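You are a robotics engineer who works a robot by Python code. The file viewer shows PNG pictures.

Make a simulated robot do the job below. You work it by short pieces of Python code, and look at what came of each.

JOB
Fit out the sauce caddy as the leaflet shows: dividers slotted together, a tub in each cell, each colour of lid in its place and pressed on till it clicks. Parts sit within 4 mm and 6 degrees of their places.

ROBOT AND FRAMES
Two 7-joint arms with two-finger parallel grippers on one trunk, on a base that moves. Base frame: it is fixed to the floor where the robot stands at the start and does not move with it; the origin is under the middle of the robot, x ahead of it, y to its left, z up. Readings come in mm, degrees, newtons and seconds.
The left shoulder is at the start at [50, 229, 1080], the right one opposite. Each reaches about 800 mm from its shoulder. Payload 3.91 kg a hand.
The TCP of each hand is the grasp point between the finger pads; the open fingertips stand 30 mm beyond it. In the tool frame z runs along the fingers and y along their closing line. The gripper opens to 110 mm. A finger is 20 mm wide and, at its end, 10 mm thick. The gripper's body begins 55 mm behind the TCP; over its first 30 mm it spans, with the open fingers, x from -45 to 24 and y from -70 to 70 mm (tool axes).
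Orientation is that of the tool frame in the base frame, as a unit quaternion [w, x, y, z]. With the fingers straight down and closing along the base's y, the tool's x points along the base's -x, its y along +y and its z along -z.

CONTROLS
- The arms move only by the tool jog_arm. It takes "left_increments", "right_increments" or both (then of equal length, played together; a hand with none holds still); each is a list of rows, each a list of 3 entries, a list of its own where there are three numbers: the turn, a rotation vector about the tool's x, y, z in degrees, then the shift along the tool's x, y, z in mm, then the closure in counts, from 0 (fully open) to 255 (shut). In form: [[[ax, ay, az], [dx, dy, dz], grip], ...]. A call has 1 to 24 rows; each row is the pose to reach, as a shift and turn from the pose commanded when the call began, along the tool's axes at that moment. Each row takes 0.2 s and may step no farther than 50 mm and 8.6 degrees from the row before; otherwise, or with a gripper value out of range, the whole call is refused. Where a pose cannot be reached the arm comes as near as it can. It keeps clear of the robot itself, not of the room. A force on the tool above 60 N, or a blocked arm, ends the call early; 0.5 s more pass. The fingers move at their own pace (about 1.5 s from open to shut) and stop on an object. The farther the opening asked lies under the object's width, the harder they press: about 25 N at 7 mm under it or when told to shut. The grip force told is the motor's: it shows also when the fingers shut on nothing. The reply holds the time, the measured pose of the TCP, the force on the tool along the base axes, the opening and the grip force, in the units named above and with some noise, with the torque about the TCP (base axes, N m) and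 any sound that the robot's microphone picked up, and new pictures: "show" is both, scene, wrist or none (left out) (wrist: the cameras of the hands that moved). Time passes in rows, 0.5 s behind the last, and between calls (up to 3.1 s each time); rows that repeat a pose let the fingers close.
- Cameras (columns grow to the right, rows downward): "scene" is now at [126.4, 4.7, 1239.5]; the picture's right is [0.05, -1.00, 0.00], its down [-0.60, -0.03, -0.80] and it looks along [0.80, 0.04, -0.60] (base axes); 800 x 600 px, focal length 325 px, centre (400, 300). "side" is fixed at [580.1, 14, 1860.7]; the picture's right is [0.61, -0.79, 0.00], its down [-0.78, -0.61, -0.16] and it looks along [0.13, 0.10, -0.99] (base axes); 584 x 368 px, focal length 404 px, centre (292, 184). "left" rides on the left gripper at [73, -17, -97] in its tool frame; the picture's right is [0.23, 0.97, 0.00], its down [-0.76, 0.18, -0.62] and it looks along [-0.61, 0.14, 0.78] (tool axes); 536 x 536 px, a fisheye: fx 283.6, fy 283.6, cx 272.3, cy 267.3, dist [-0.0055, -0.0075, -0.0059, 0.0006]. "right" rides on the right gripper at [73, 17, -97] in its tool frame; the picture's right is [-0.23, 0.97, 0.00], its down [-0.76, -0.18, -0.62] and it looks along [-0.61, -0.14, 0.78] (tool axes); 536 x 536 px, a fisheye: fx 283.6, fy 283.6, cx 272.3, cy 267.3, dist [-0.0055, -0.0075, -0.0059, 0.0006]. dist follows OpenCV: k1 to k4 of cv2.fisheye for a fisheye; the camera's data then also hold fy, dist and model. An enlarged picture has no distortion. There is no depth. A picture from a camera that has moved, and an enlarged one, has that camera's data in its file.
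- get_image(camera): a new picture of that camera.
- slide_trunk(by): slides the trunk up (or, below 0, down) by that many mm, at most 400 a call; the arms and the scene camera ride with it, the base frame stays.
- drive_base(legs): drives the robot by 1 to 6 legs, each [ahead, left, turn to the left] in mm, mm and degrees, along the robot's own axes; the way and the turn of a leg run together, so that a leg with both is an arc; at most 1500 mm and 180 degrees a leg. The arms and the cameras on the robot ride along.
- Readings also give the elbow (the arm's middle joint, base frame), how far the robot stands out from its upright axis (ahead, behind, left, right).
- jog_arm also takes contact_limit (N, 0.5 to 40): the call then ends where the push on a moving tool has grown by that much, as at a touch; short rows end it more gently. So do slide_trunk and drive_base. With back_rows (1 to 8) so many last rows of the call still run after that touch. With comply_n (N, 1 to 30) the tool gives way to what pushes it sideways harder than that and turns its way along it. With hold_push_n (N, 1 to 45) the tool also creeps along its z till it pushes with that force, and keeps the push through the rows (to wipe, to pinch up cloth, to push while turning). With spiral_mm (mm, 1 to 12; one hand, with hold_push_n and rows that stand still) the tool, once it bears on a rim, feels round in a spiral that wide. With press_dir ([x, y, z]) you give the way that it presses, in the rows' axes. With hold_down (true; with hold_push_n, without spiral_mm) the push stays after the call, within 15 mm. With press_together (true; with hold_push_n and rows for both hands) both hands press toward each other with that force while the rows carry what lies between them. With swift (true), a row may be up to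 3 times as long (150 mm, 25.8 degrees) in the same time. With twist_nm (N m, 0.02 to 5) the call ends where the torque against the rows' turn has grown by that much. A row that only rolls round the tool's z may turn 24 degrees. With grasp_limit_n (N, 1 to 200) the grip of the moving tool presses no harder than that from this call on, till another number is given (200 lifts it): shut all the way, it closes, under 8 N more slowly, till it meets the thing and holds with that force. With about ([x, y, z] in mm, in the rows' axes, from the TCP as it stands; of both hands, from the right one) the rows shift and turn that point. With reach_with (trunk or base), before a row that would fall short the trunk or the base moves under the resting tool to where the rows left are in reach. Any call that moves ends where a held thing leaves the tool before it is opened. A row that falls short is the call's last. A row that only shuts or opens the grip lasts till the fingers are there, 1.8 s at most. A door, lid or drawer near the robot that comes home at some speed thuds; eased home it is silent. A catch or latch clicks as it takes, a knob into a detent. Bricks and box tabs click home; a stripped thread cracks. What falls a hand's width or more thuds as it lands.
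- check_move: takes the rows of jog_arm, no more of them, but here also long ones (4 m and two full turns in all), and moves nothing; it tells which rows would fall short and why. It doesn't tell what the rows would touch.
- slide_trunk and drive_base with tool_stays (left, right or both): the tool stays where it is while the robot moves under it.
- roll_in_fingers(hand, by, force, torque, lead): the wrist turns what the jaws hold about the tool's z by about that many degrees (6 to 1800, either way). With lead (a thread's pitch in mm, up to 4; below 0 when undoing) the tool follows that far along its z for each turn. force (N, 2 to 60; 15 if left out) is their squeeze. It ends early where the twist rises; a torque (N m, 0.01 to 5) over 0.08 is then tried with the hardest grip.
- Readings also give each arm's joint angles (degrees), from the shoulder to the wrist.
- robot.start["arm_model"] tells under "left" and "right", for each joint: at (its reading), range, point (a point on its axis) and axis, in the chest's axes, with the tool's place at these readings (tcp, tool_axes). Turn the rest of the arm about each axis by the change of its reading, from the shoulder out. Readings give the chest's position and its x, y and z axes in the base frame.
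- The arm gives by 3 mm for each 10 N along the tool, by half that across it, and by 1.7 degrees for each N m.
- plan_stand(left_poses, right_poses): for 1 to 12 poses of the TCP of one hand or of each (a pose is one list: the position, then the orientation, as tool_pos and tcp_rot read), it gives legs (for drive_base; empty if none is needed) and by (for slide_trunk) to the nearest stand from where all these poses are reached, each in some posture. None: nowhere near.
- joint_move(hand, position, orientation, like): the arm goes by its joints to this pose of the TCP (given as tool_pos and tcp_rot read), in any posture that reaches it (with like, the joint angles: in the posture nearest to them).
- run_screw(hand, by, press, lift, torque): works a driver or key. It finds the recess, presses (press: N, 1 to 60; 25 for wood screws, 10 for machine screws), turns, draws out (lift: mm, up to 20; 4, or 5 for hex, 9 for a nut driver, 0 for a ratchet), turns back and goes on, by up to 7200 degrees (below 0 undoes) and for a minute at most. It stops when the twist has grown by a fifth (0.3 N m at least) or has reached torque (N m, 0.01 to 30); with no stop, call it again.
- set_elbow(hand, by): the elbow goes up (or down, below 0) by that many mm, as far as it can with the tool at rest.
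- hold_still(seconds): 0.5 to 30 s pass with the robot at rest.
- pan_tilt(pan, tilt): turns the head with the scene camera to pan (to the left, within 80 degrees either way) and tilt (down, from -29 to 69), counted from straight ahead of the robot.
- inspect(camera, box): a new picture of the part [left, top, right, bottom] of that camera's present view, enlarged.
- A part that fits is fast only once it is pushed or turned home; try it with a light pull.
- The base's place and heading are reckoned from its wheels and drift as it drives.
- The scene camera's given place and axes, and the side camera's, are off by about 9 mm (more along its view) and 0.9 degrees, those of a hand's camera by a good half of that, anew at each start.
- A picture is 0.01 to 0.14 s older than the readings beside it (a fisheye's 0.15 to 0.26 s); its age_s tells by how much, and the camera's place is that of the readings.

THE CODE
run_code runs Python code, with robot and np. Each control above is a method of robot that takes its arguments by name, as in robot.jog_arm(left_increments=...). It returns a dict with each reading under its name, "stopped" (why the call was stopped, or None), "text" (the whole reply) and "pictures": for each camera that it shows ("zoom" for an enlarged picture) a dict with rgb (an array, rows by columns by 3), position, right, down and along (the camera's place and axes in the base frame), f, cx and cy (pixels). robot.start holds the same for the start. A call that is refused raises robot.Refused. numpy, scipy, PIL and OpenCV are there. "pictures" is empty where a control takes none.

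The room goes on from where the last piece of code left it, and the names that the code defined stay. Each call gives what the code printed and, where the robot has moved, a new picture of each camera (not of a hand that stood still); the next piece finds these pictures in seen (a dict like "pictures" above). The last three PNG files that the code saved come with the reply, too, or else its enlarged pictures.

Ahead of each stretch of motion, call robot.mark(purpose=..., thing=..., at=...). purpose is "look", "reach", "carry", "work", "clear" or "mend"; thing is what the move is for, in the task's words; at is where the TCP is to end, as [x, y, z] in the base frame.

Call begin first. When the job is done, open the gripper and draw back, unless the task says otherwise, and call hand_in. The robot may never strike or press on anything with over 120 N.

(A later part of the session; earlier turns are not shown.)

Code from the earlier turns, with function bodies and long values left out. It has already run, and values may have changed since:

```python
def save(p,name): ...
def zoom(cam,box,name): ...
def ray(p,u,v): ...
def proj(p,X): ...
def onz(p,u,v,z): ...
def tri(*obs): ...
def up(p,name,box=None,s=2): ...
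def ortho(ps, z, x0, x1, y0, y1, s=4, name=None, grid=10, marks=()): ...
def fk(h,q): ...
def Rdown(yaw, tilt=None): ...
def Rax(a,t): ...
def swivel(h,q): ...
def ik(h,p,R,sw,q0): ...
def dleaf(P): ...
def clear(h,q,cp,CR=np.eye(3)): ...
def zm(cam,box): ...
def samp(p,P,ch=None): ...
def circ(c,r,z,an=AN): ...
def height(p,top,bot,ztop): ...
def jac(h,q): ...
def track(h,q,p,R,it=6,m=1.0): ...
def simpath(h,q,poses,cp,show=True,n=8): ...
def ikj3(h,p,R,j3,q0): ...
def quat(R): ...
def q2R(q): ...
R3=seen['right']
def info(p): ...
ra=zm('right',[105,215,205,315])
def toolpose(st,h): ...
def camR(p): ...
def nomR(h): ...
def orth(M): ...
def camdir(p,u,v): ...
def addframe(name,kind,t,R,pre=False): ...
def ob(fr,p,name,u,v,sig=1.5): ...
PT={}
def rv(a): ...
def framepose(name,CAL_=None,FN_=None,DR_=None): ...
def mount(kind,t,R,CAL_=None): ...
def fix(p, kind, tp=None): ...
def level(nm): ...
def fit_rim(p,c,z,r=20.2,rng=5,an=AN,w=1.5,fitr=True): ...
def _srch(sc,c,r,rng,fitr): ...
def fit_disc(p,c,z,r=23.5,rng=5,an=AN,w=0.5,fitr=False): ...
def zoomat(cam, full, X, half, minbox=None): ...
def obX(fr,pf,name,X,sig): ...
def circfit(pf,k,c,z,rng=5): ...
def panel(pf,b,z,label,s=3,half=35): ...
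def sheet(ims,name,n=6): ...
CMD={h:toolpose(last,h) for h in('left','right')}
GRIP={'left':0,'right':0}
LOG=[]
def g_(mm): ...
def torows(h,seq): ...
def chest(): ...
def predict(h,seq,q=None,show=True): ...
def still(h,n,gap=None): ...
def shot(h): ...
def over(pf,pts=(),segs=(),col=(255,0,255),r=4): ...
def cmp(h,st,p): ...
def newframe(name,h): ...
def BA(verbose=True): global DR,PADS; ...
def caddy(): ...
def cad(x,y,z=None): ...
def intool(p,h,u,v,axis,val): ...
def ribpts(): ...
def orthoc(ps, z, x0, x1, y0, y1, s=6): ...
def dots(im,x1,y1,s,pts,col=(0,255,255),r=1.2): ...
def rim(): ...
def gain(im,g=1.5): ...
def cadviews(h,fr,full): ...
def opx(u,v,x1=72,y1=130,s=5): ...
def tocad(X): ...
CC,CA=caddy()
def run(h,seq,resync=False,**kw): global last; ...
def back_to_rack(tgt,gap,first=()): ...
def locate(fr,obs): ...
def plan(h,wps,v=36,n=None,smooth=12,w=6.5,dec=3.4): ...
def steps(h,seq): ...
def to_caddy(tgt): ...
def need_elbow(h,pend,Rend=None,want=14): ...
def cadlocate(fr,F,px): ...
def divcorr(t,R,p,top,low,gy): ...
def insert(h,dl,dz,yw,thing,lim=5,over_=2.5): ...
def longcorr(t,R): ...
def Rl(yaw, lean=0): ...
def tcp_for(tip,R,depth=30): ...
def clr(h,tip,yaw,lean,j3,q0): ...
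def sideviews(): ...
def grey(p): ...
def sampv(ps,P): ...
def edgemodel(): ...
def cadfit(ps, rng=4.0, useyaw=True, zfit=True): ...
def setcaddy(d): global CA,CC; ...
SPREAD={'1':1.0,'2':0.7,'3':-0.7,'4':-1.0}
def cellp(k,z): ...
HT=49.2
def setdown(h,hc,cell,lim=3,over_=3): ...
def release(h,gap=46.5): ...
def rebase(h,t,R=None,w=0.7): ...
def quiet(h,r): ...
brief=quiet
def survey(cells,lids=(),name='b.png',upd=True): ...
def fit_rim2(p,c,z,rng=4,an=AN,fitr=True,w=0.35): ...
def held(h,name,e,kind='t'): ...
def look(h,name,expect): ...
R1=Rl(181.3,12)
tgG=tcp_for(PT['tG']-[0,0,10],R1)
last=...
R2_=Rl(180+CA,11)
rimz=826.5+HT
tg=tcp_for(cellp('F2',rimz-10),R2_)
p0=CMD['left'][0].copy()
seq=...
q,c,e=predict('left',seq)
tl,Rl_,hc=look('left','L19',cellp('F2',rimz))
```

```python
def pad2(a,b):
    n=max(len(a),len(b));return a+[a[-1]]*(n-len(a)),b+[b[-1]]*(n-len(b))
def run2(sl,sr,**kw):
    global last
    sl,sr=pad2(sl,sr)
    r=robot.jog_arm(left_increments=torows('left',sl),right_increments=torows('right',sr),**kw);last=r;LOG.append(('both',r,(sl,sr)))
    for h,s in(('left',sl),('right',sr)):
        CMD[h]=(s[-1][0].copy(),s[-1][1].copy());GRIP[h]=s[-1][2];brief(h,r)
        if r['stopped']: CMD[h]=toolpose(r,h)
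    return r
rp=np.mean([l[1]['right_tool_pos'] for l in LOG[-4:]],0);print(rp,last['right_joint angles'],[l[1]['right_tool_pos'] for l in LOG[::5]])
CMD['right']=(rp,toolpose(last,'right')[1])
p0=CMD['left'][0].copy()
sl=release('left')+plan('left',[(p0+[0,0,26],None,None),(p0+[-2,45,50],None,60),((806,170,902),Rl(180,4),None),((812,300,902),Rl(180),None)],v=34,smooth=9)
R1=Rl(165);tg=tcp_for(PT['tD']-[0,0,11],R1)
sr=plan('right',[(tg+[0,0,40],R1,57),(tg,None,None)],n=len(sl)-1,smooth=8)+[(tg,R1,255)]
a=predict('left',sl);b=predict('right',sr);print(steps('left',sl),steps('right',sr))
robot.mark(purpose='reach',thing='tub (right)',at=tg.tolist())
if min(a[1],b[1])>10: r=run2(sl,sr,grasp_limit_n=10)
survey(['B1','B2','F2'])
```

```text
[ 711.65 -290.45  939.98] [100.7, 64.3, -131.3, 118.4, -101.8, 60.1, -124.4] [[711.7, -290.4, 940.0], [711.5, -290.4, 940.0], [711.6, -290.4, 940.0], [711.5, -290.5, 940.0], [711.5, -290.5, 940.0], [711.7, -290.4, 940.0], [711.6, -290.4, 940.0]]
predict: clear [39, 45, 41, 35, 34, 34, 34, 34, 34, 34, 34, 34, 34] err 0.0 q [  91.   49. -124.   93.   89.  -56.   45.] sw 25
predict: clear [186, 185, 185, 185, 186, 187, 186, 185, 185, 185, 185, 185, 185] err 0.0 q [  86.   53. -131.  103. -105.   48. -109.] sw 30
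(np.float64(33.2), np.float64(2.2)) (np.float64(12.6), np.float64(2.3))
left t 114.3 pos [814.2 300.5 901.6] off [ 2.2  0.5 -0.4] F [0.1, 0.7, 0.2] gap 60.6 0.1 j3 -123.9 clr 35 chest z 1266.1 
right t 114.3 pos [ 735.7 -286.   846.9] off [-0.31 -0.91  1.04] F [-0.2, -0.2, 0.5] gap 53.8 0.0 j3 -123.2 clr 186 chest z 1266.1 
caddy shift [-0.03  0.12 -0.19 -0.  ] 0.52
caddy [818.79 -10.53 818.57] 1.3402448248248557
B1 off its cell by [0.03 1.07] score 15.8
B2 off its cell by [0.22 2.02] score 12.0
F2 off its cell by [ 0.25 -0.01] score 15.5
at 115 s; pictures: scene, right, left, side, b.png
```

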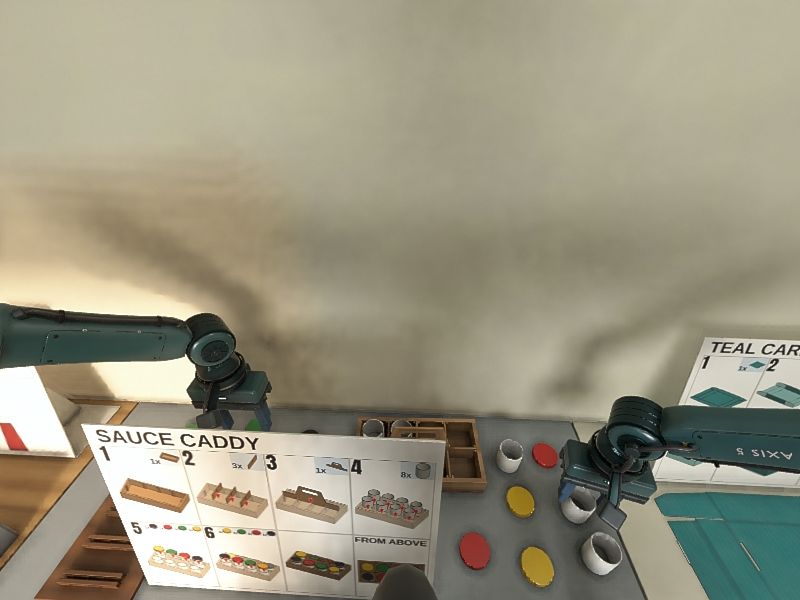

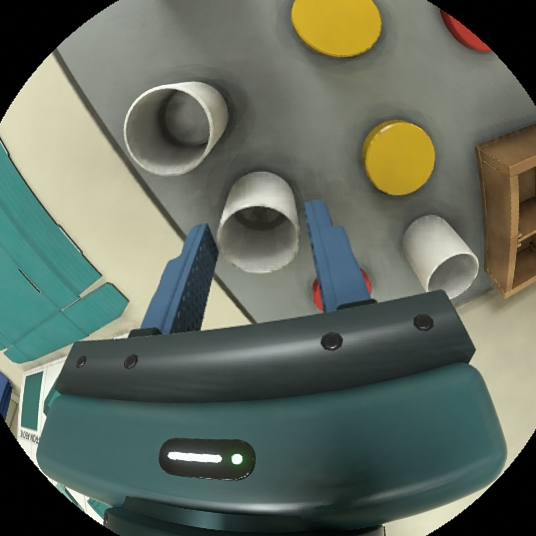

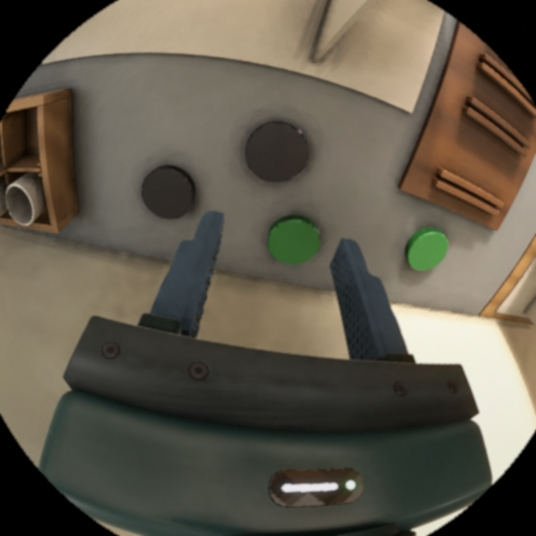

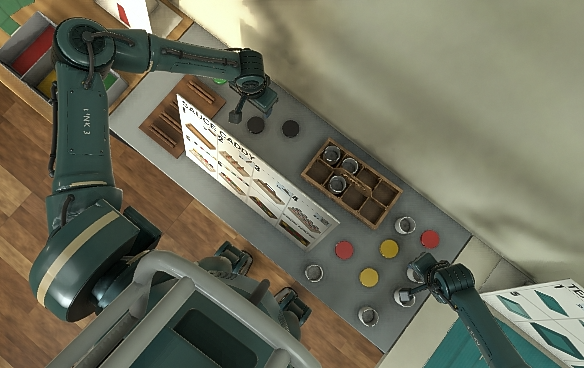

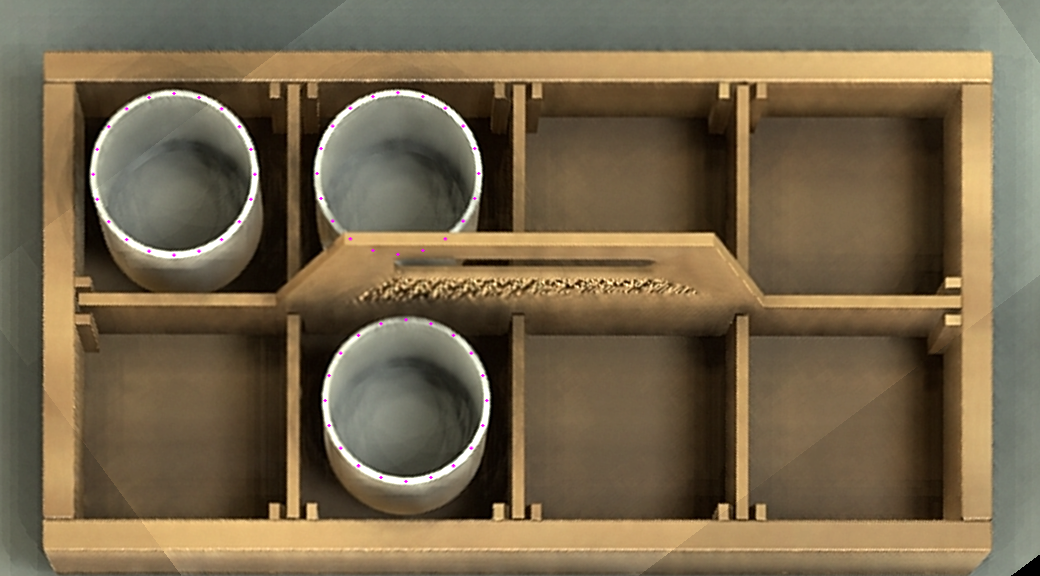

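```python
r=run('right',still('right',1))
R2_=Rl(137);rimz=826.5+HT;tg=tcp_for(cellp('F1',rimz-11),R2_);p0=CMD['right'][0].copy()
robot.mark(purpose='carry',thing='tub into the front row, left cell',at=(tg-[0,0,43]).tolist())
seq=plan('right',[(p0+[0,0,28],None,None),(p0+[15,30,68],Rl(155),None),((783,-130,922),R2_,None),(tg+[-3,-22,26],R2_,None),(tg+[0,0,12],R2_,None),(tg,R2_,None)],v=34,smooth=8)
q,c,e=predict('right',seq);print(steps('right',seq));print(robot.check_move(right_increments=torows('right',seq))['text'])
if 39<r['right_finger_gap']<43 and c>12 and e<1:
    r=run('right',seq);tl,Rl_,hc=look('right','R20',cellp('F1',rimz));need_elbow('right',CMD['right'][0]-[0,0,44])
```

```text
right t 115.3 pos [ 735.8 -286.1  846.9] off [-0.21 -1.01  1.04] F [0.3, 0.2, 0.0] gap 41.2 8.0 j3 -123.2 clr 186 chest z 1266.1 
   > left_mean force: [0.0, 0.04, 0.34]
   > right_mean force: [0.01, -0.1, -0.14]
predict: clear [185, 176, 151, 120, 88, 60, 42, 34, 34, 35, 35, 36, 36, 42, 40, 38] err 0.0 q [  78.   -2. -109.   72.  -96.   69.  -61.] sw 8
(np.float64(31.9), np.float64(6.0))
every row is in reach
right t 118.8 pos [786.5  76.7 895.8] off [-1.88  1.82  1.1 ] F [0.0, -0.4, -0.3] gap 41.2 8.0 j3 -108.9 clr 38 chest z 1266.6 
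caddy fit [-0.43  1.87 -0.1   0.32] 0.24 | tool-cmd [-0.23  0.41  1.02]
held [788.48  75.15 876.83] r 20.22 score 0.93 in tool [-0.29  0.12 18.89]
predict: clear [35, 27, 20, 17, 16] err 0.0 q [  73.   -4. -111.   65.  -98.   65.  -63.] sw 8
at 119 s; pictures: scene, right, side, a.png
```

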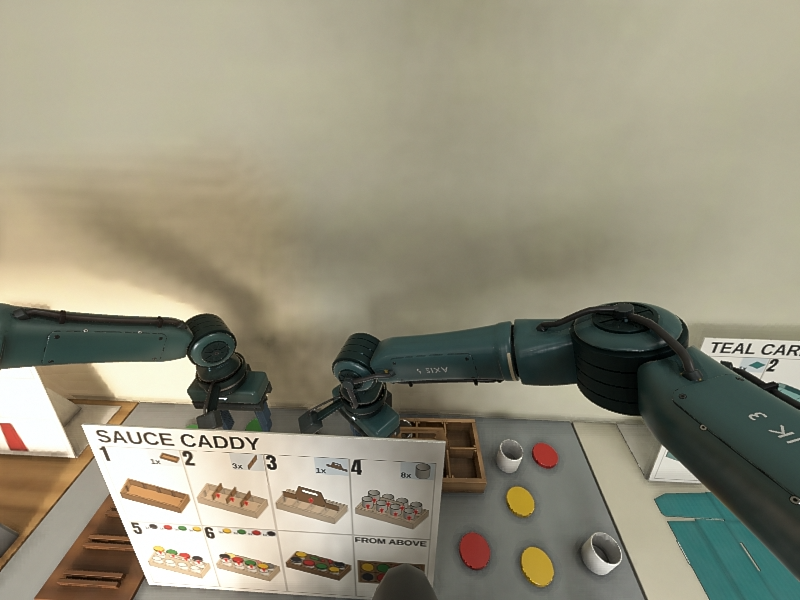

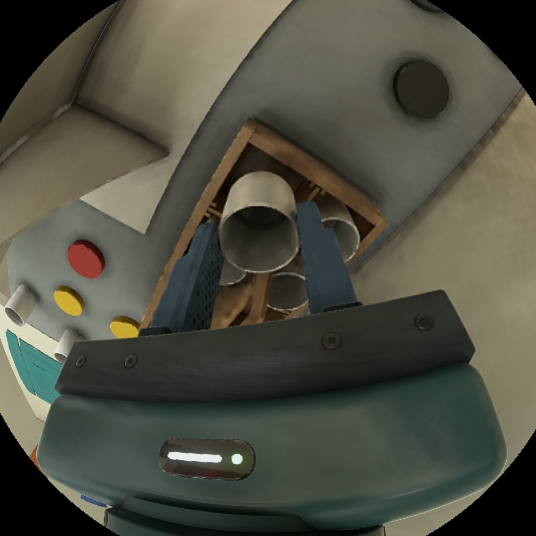

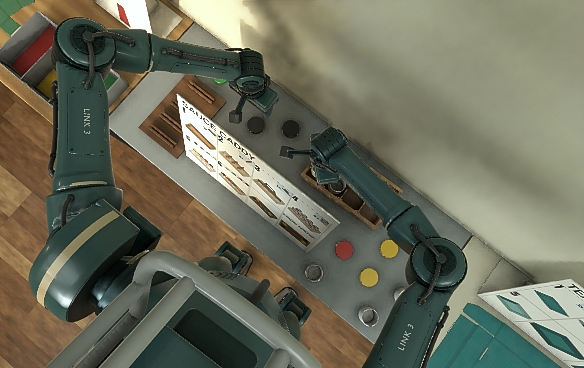

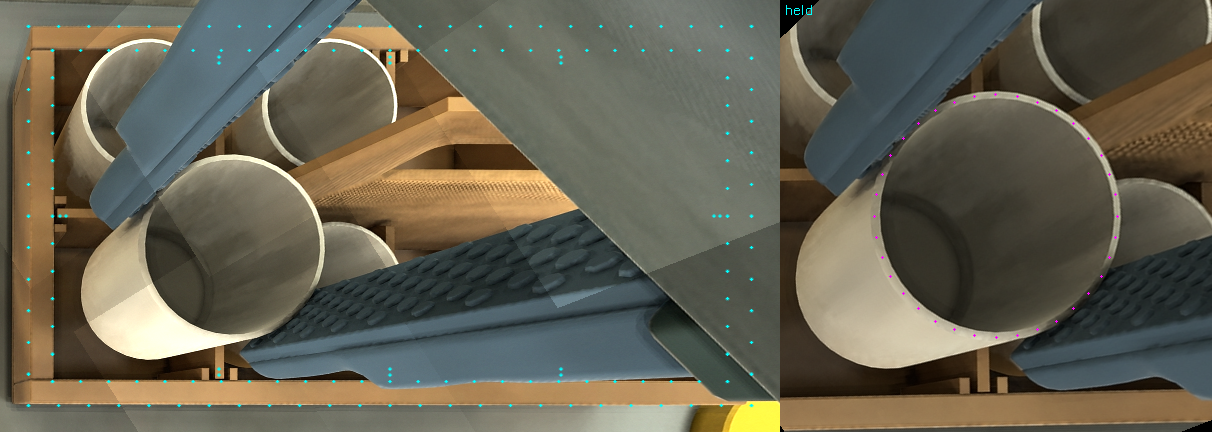

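```python
rebase('right',tl,Rl_);r=setdown('right',hc,'F1')
if r['stopped'] and abs(CMD['right'][0][2]-851.5)<3.5:
    p0=CMD['right'][0].copy();R1=Rl(175);tg=tcp_for(PT['tE']-[0,0,11],R1)
    robot.mark(purpose='reach',thing='tub (right, beside the caddy)',at=tg.tolist())
    seq=release('right')+plan('right',[(p0+[0,0,45],None,None),(p0+[-2,-18,76],None,None),((788,-80,928),Rl(145),57),(tg+[-4,15,52],Rl(172),None),(tg+[0,0,26],R1,None),(tg,None,None)],v=36,smooth=8)+[(tg,R1,255)]
    q,c,e=predict('right',seq);print(steps('right',seq))
    if c>10 and e<1: r=run('right',seq);survey(['B1','B2','F2','F1'])
```

```text
correct [-0.09 -0.27  0.  ] down 44.0
right t 121.5 pos [787.3  76.4 852.5] off [-0.83  1.5   4.12] F [-0.1, 1.0, -0.2] gap 41.2 8.1 j3 -111.1 clr 16 chest z 1266.6 STOP stopped in row 11 (right hand): the force on the tool changed by as much as was asked; the
   cmd now [788.13  74.9  852.5 ] row 10
went down 42.9
predict: clear [17, 22, 37, 37, 33, 31, 30, 28, 29, 40, 60, 84, 109, 123, 125, 126, 126] err 0.0 q [  78.   35. -116.   85.  -99.   57. -120.] sw 19
(np.float64(33.9), np.float64(6.1))
right t 126.8 pos [ 815.2 -187.1  845.8] off [-1.31  0.31 -0.06] F [0.3, -0.2, 0.2] gap 41.2 9.3 j3 -116.2 clr 125 chest z 1265.1 
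caddy shift [-0.06  0.09  0.05  0.03] 0.51
caddy [818.76 -10.56 818.57] 1.3657371168464914
B1 off its cell by [0.11 1.15] score 16.0
B2 off its cell by [0.22 2.02] score 12.0
F2 off its cell by [ 0.25 -0.01] score 15.7
F1 off its cell by [-0.93  0.8 ] score 16.5
at 127 s; pictures: scene, right, side, b.png
```

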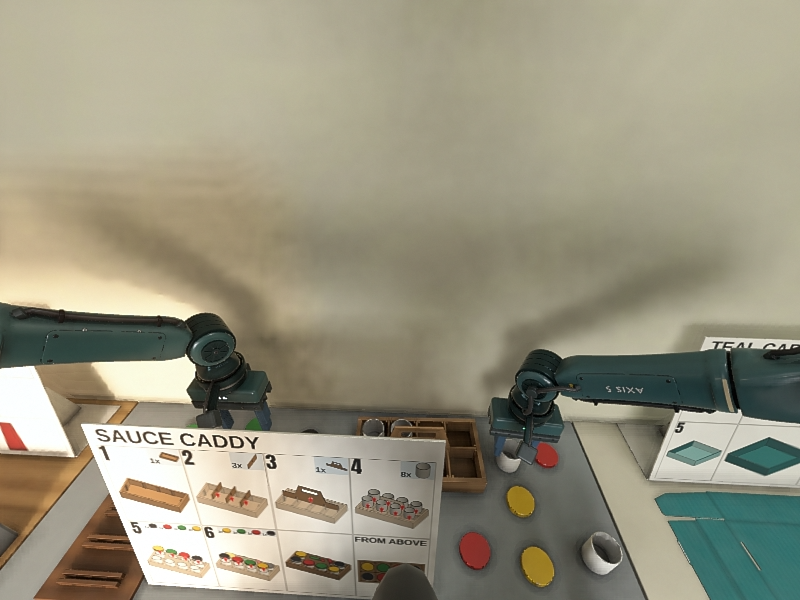

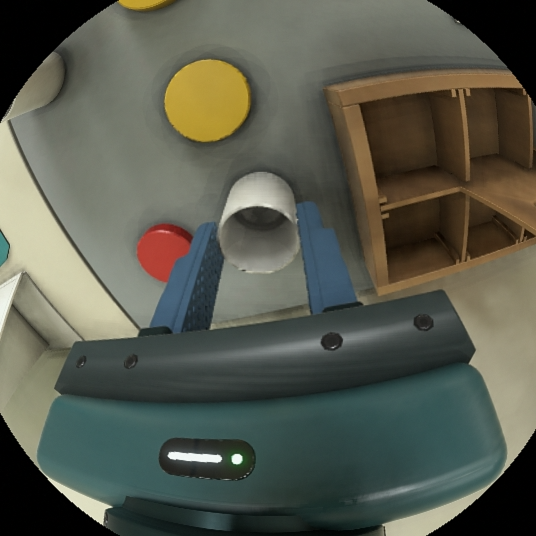

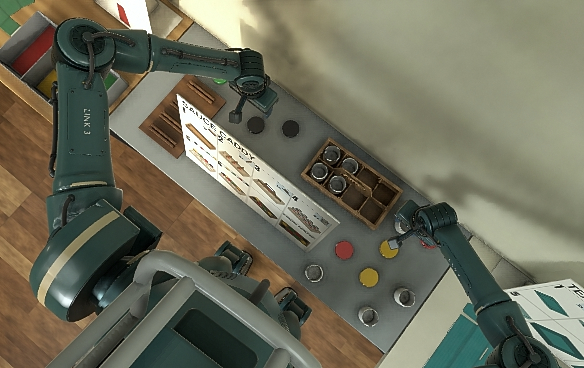

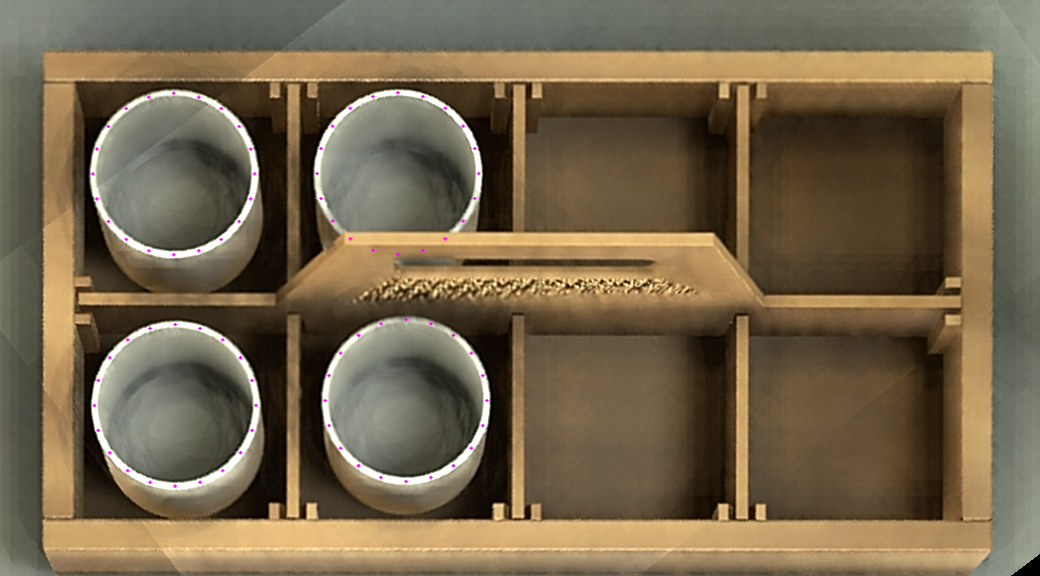

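```python
def carry_tub(h,cell,R2_,via,name,label):
    global r
    rimz=826.5+HT;tg=tcp_for(cellp(cell,rimz-11),R2_);p0=CMD[h][0].copy()
    robot.mark(purpose='carry',thing='tub into the '+label,at=(tg-[0,0,43]).tolist())
    seq=plan(h,via(p0,tg)+[(tg,R2_,None)],v=32,smooth=8)
    q,c,e=predict(h,seq);print(steps(h,seq))
    if not(c>12 and e<1): return False
    r=run(h,seq);tl,Rl_,hc=look(h,name,cellp(cell,rimz))
    if np.linalg.norm((hc-cellp(cell,0))[:2])>5 or np.linalg.norm(tl-CMD[h][0])>5 or need_elbow(h,CMD[h][0]-[0,0,44]): return False
    rebase(h,tl,Rl_);r=setdown(h,hc,cell)
    return bool(r['stopped']) and abs(CMD[h][0][2]-851.5)<3.5
ok=carry_tub('right','B3',Rl(180+CA),lambda p0,tg:[(p0+[0,0,32],None,None),(p0+[20,14,58],None,None),(tg+[7,-55,6],Rl(180+CA),None)],'R21','back row, third cell')
if ok:
    p0=CMD['right'][0].copy();R1=Rl(180);tg=tcp_for(PT['tC']-[0,0,11],R1)
    robot.mark(purpose='reach',thing='tub (right)',at=tg.tolist())
    seq=release('right')+plan('right',[(p0+[0,0,22],None,None),(p0+[3,-35,42],None,None),((842,-135,898),None,57),(tg+[18,14,50],R1,None),(tg+[0,0,26],R1,None),(tg,None,None)],v=36,smooth=8)+[(tg,R1,255)]
    q,c,e=predict('right',seq);print(steps('right',seq))
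    if c>10 and e<1: r=run('right',seq);survey(['B1','B2','F2','F1','B3'])
```

```text
predict: clear [124, 120, 114, 99, 88, 78, 72, 71, 71] err 0.0 q [  81.   13. -111.   73.  -92.   65. -119.] sw 14
(np.float64(31.6), np.float64(2.5))
right t 128.8 pos [846.8 -38.2 894.1] off [-1.05  0.67 -0.6 ] F [-0.2, 0.1, -0.2] gap 41.2 9.1 j3 -111.2 clr 70 chest z 1266.6 
caddy fit [-0.54  1.95 -0.43  0.04] 0.36 | tool-cmd [-0.56 -1.26 -0.1 ]
held [848.3  -40.04 875.7 ] r 20.22 score 0.94 in tool [-0.96  0.03 18.9 ]
predict: clear [72, 76, 80, 83, 83] err 0.0 q [  76.   11. -113.   67.  -94.   62. -121.] sw 14
correct [-0.46  1.16  0.  ] down 42.9
right t 131.8 pos [847.8 -36.8 852.3] off [0.8  1.79 3.57] F [0.6, -0.5, -0.2] gap 41.2 8.9 j3 -112.3 clr 83 chest z 1266.6 STOP stopped in row 12 (right hand): the force on the tool changed by as much as was asked; the
   cmd now [847.   -38.59 852.3 ] row 10
went down 42.3
predict: clear [82, 79, 74, 77, 90, 98, 105, 120, 129, 142, 162, 181, 188, 189, 189, 189] err 0.0 q [  80.   64. -127.  115. -119.   52. -117.] sw 26
(np.float64(34.4), np.float64(0.2))
right t 136.8 pos [ 666.9 -291.9  845.1] off [-0.77  0.65 -0.77] F [-0.4, -0.3, 0.1] gap 40.5 10.4 j3 -123.5 clr 189 chest z 1264.5 
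caddy shift [-0.04  0.19 -0.05 -0.02] 0.51
caddy [818.76 -10.49 818.57] 1.3406789595313189
B1 off its cell by [0.11 1.07] score 16.0
B2 off its cell by [0.3  1.92] score 12.0
F2 off its cell by [ 0.25 -0.09] score 15.5
F1 off its cell by [-0.93  0.72] score 16.4
B3 off its cell by [0.66 1.72] score 12.5
at 137 s; pictures: scene, right, side, a.png, b.png
```

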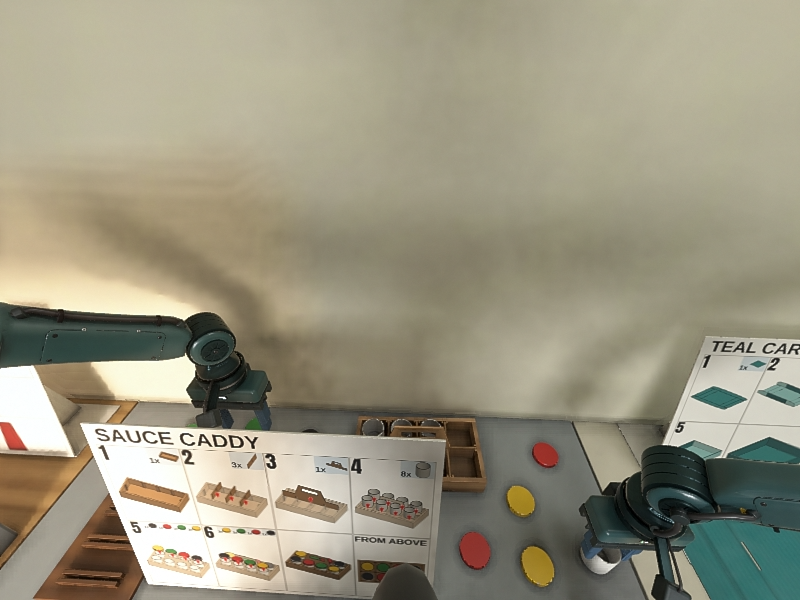

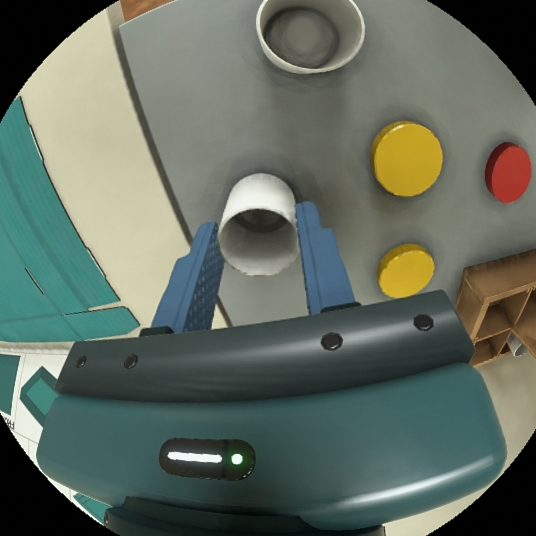

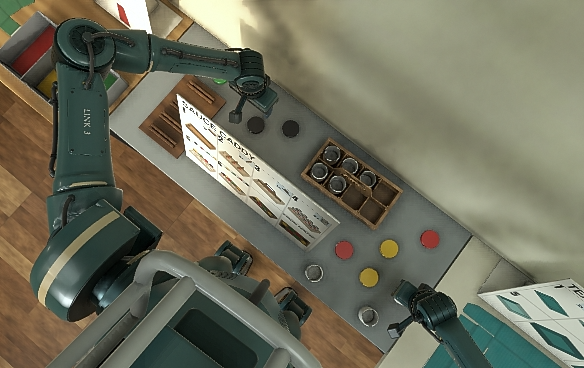

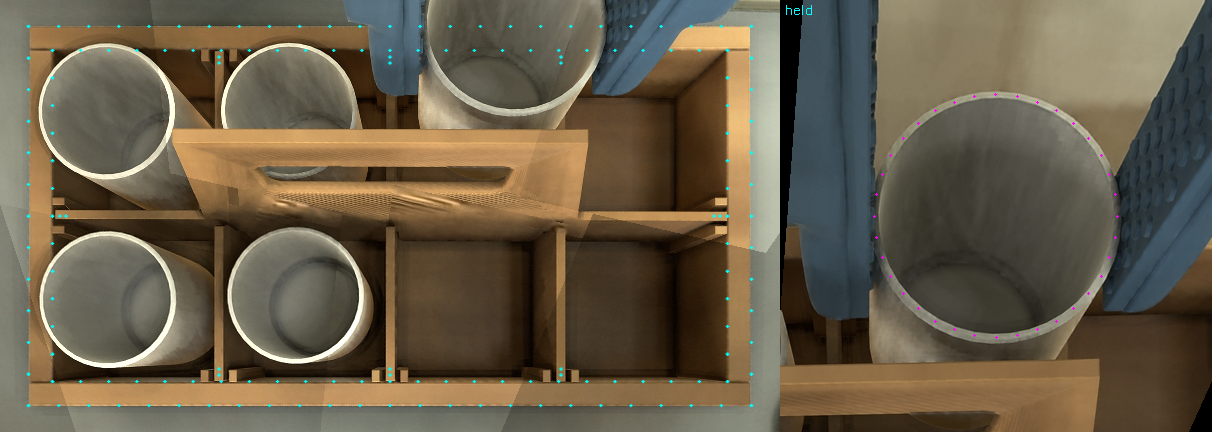

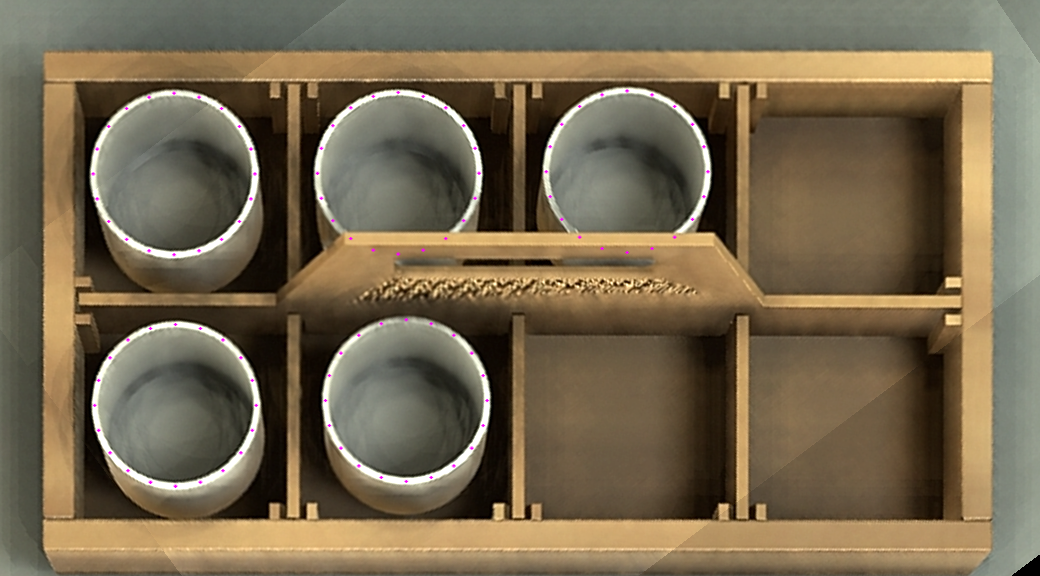

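```python
def carry_tub(h,cell,R2_,via,name,label):
    global r
    rimz=826.5+HT;tg=tcp_for(cellp(cell,rimz-11),R2_);p0=CMD[h][0].copy()
    robot.mark(purpose='carry',thing='tub into the '+label,at=(tg-[0,0,43]).tolist())
    seq=plan(h,via(p0,tg)+[(tg,R2_,None)],v=32,smooth=8);seq+=[seq[-1]]
    q,c,e=predict(h,seq);print(steps(h,seq))
    if not(c>12 and e<1): return False
    r=run(h,seq);tl,Rl_,hc=look(h,name,cellp(cell,rimz))
    if np.linalg.norm((hc-cellp(cell,0))[:2])>5 or np.linalg.norm(tl-CMD[h][0])>5 or need_elbow(h,CMD[h][0]-[0,0,44]): return False
    e=(tl-CMD[h][0])*[1,1,0];rebase(h,tl,Rl_,0.5);r=setdown(h,hc-0.4*e,cell)
    return bool(r['stopped']) and abs(CMD[h][0][2]-851.5)<3.5
SPREAD['3']=-1.0
ok=carry_tub('right','F3',Rl(180+CA),lambda p0,tg:[(p0+[0,0,22],None,None),(p0+[35,45,50],None,None),(tg+[-8,-75,6],Rl(180+CA),None)],'R22','front row, third cell')
if ok:
    p0=CMD['right'][0].copy();R1=Rl(175,0);tg=tcp_for(PT['tB']-[0,0,11],R1)
    robot.mark(purpose='reach',thing='tub (right, near the edge)',at=tg.tolist())
    seq=release('right')+plan('right',[(p0+[0,0,22],None,None),(p0+[-4,-35,38],None,None),((775,-140,888),None,57),(tg+[24,8,28],R1,None),(tg+[0,0,22],R1,None),(tg,None,None)],v=34,smooth=7)+[(tg,R1,255)]
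    q,c,e=predict('right',seq);print(steps('right',seq));print(robot.check_move(right_increments=torows('right',seq))['text'])
```

```text
predict: clear [188, 178, 157, 135, 113, 95, 83, 60, 40, 21, 15, 16, 16, 16] err 0.0 q [  80.   18. -110.   89. -100.   67. -107.] sw 10
(np.float64(30.1), np.float64(0.3))
right t 139.9 pos [790.8 -41.2 892.3] off [-0.26 -0.55 -2.4 ] F [0.2, 0.3, -1.0] gap 40.5 10.5 j3 -108.6 clr 17 chest z 1265.9 
caddy fit [-0.37 -0.02 -0.04  0.26] 0.27 | tool-cmd [ 0.18  0.06 -2.54]
held [792.39 -40.45 875.36] r 20.58 score 0.85 in tool [-1.1   0.12 16.81]
predict: clear [18, 22, 26, 28, 28] err 0.0 q [  74.   17. -110.   83. -104.   64. -109.] sw 9
correct [-1.26 -0.17  0.  ] down 42.6
right t 142.8 pos [789.1 -39.6 850.3] off [-0.78  1.19  2.43] F [-0.2, -0.3, 0.5] gap 40.5 9.6 j3 -110.4 clr 27 chest z 1265.9 STOP stopped in row 12 (right hand): the force on the tool changed by as much as was asked; the
   cmd now [789.88 -40.79 850.3 ] row 11
went down 43.1
predict: clear [27, 24, 18, 26, 49, 69, 75, 77, 89, 106, 126, 141, 148, 148, 148, 148] err 0.0 q [  69.   65. -127.  131. -139.   59.  -92.] sw 22
(np.float64(32.8), np.float64(1.0))
every row is in reach
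at 143 s; pictures: scene, right, side, a.png
```

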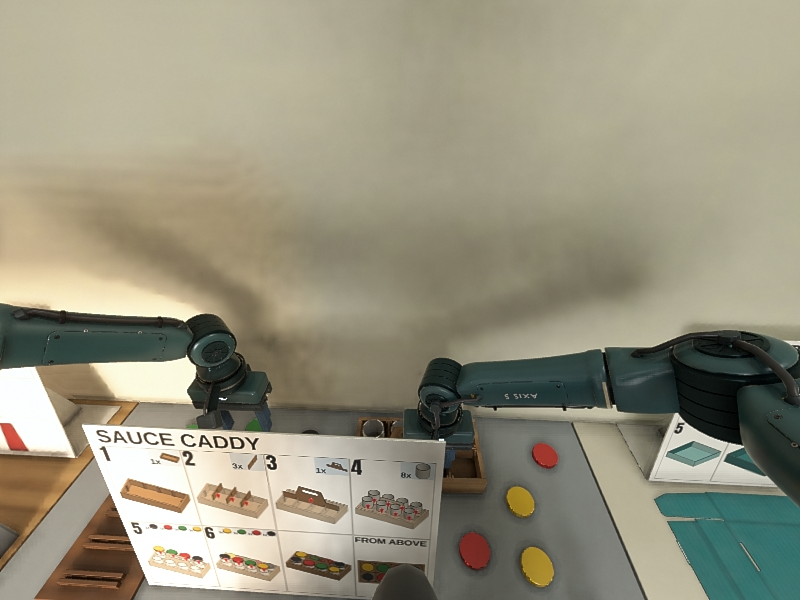

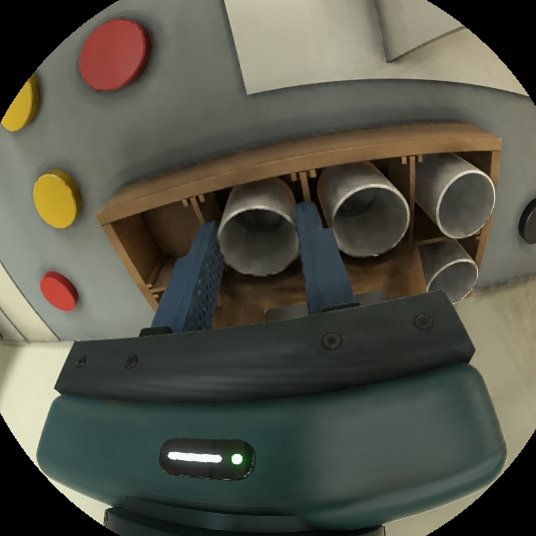

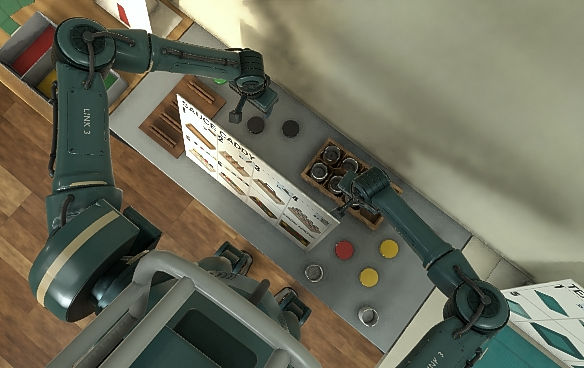

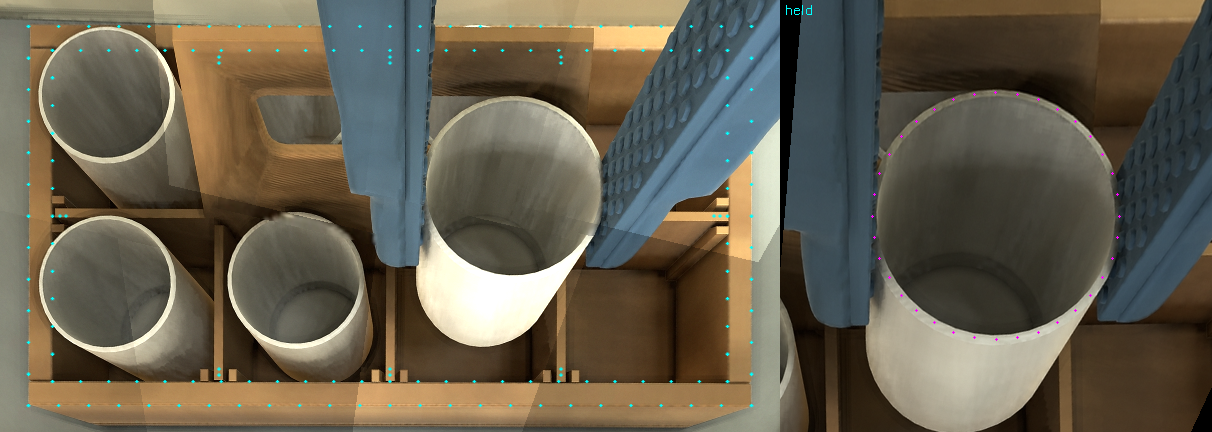

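```python
r=run('right',seq);survey(['B1','B2','F2','F1','B3','F3'])
ok=False
if 39<r['right_finger_gap']<43 and not r['stopped']:
    SPREAD['4']=-0.5
    ok=carry_tub('right','B4',Rl(139),lambda p0,tg:[(p0+[4,0,20],None,None),(p0+[70,15,42],Rl(170),None),(tg+[-25,-85,10],Rl(142),None),(tg+[0,-25,5],Rl(139),None)],'R23','back row, right cell')
print(ok)
```

```text
right t 147.2 pos [ 574.7 -247.8  848.4] off [ 1.   -0.66  2.54] F [0.5, 0.5, 0.2] gap 41.1 8.4 j3 -122.7 clr 147 chest z 1266.4 
caddy shift [-0.05  0.13 -0.07  0.01] 0.51
caddy [818.75 -10.47 818.57] 1.3461735329289133
B1 off its cell by [0.1  1.03] score 16.0
B2 off its cell by [0.3  1.92] score 12.0
F2 off its cell by [ 0.25 -0.09] score 15.6
F1 off its cell by [-0.94  0.64] score 16.4
B3 off its cell by [0.74 1.71] score 12.6
F3 off its cell by [ 0.34 -1.08] score 14.8
predict: clear [148, 145, 137, 124, 115, 112, 96, 88, 88, 98, 98, 100, 102, 102, 102, 102] err 0.0 q [  76.   23. -103.   78.  -99.   70.  -81.] sw 6
(np.float64(29.7), np.float64(4.4))
right t 150.6 pos [849.1 -94.8 893.4] off [-0.06  0.88 -1.3 ] F [0.1, 0.0, 0.5] gap 41.7 9.1 j3 -101.5 clr 103 chest z 1265.9 
caddy fit [ 0.89  1.12  0.85 -0.03] 0.34 | tool-cmd [-0.52 -0.07 -1.94]
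held [848.22 -95.27 872.04] r 19.91 score 0.9 in tool [ 0.65  0.11 20.73]
predict: clear [104, 108, 112, 114, 115] err 0.0 q [  71.   21. -103.   73. -102.   66.  -83.] sw 5
correct [ 0.73 -0.44  0.  ] down 39.2
right t 153.7 pos [849.2 -93.8 853.5] off [-0.43  2.36  2.  ] F [0.7, 0.9, 0.8] gap 41.7 8.6 j3 -102.7 clr 115 chest z 1265.9 STOP stopped in row 11 (right hand): the force on the tool changed by as much as was asked; the
   cmd now [849.63 -96.16 853.5 ] row 10
went down 40.2
True
at 154 s; pictures: scene, right, side, b.png, a.png
```

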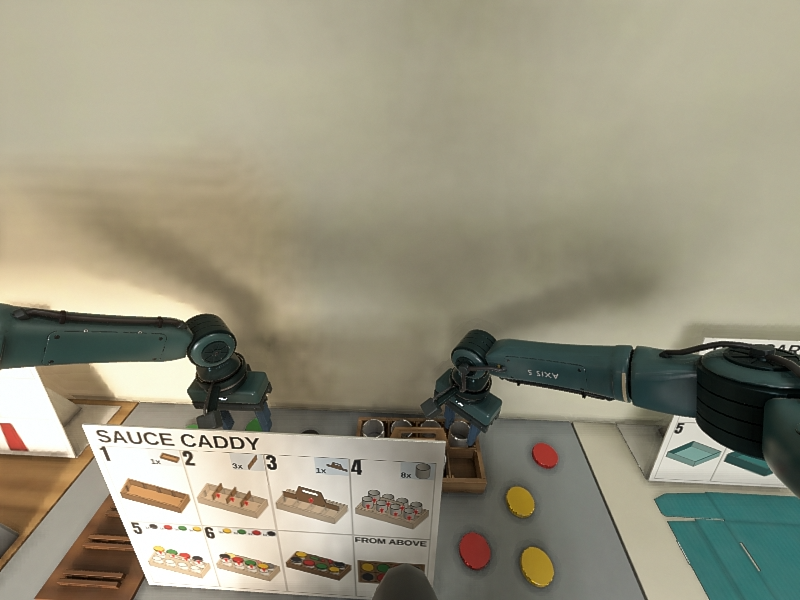

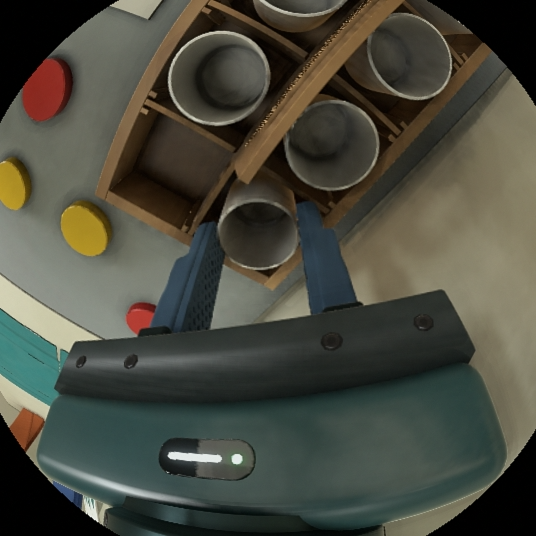

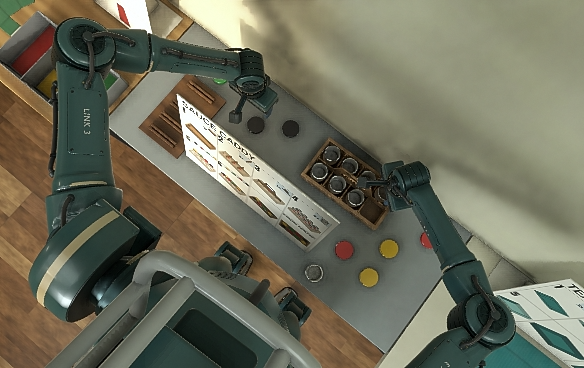

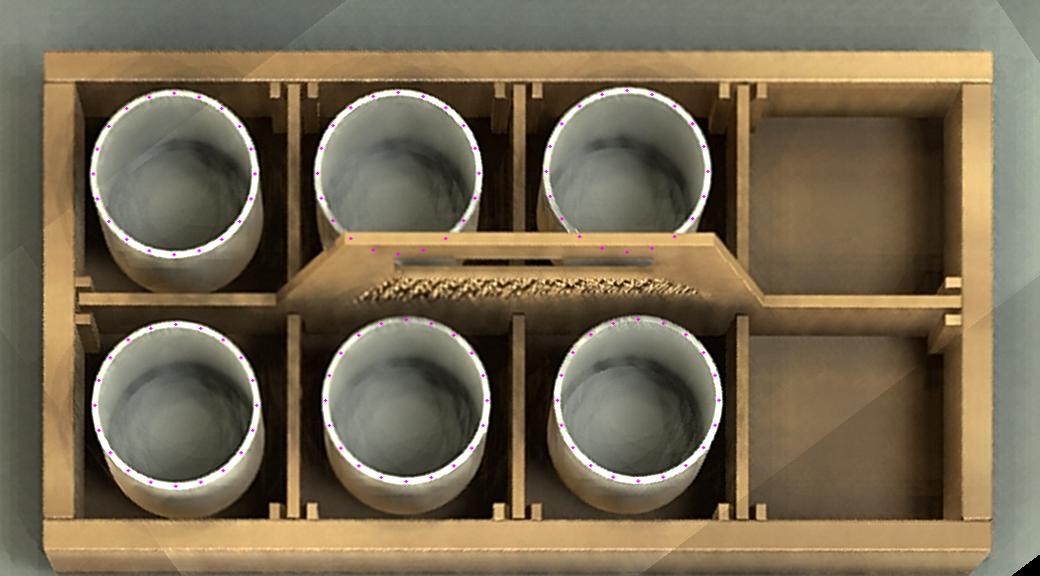

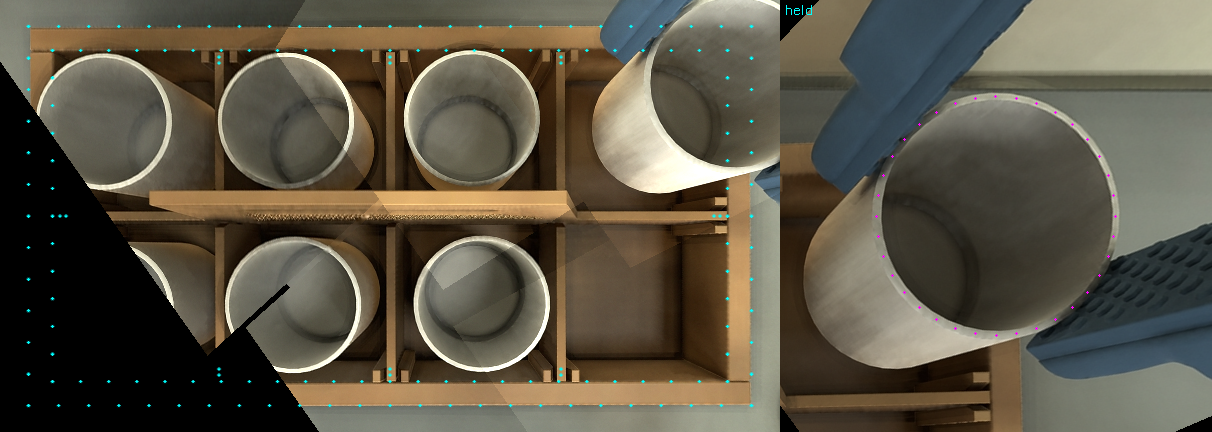

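```python
p0=CMD['right'][0].copy();R1=Rl(222);tg=tcp_for(PT['tA']-[0,0,11.5],R1)
robot.mark(purpose='reach',thing='tub (last, beside the leaflet)',at=tg.tolist())
seq=release('right')+plan('right',[(p0+[0,0,24],None,None),(p0+[-12,-40,42],Rl(146),57),((720,-175,892),Rl(185),None),((600,-150,882),Rl(215),None),(tg+[0,-14,30],R1,None),(tg+[0,0,20],R1,None),(tg,None,None)],v=34,smooth=7)+[(tg,R1,255)]
q,c,e=predict('right',seq);print(steps('right',seq));ck=robot.check_move(right_increments=torows('right',seq))['text'];print(ck)
if c>15 and e<1 and ck=='every row is in reach': r=run('right',seq);survey(['B1','B2','F2','F1','B3','F3','B4'])
```

```text
predict: clear [114, 111, 100, 89, 75, 66, 65, 71, 83, 77, 72, 63, 45, 41, 55, 63, 44, 34, 30, 29, 29] err 0.0 q [  66.   27. -120.  124. -133.   72. -112.] sw -1
(np.float64(32.1), np.float64(6.2))
every row is in reach
right t 159.6 pos [574.4 -73.  846.1] off [0.7  0.93 0.74] F [-0.2, -0.6, 0.7] gap 41.4 9.4 j3 -119.6 clr 29 chest z 1265.6 
caddy shift [-0.05  0.13 -0.   -0.01] 0.51
caddy [818.74 -10.47 818.57] 1.3343070712394314
B1 off its cell by [0.1  1.03] score 16.1
B2 off its cell by [0.29 1.92] score 12.1
F2 off its cell by [ 0.25 -0.09] score 15.7
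F1 off its cell by [-0.94  0.64] score 16.4
B3 off its cell by [0.66 1.72] score 12.5
F3 off its cell by [ 0.42 -1.08] score 15.0
B4 off its cell by [0.1  1.07] score 16.2
at 160 s; pictures: scene, right, side, b.png
```

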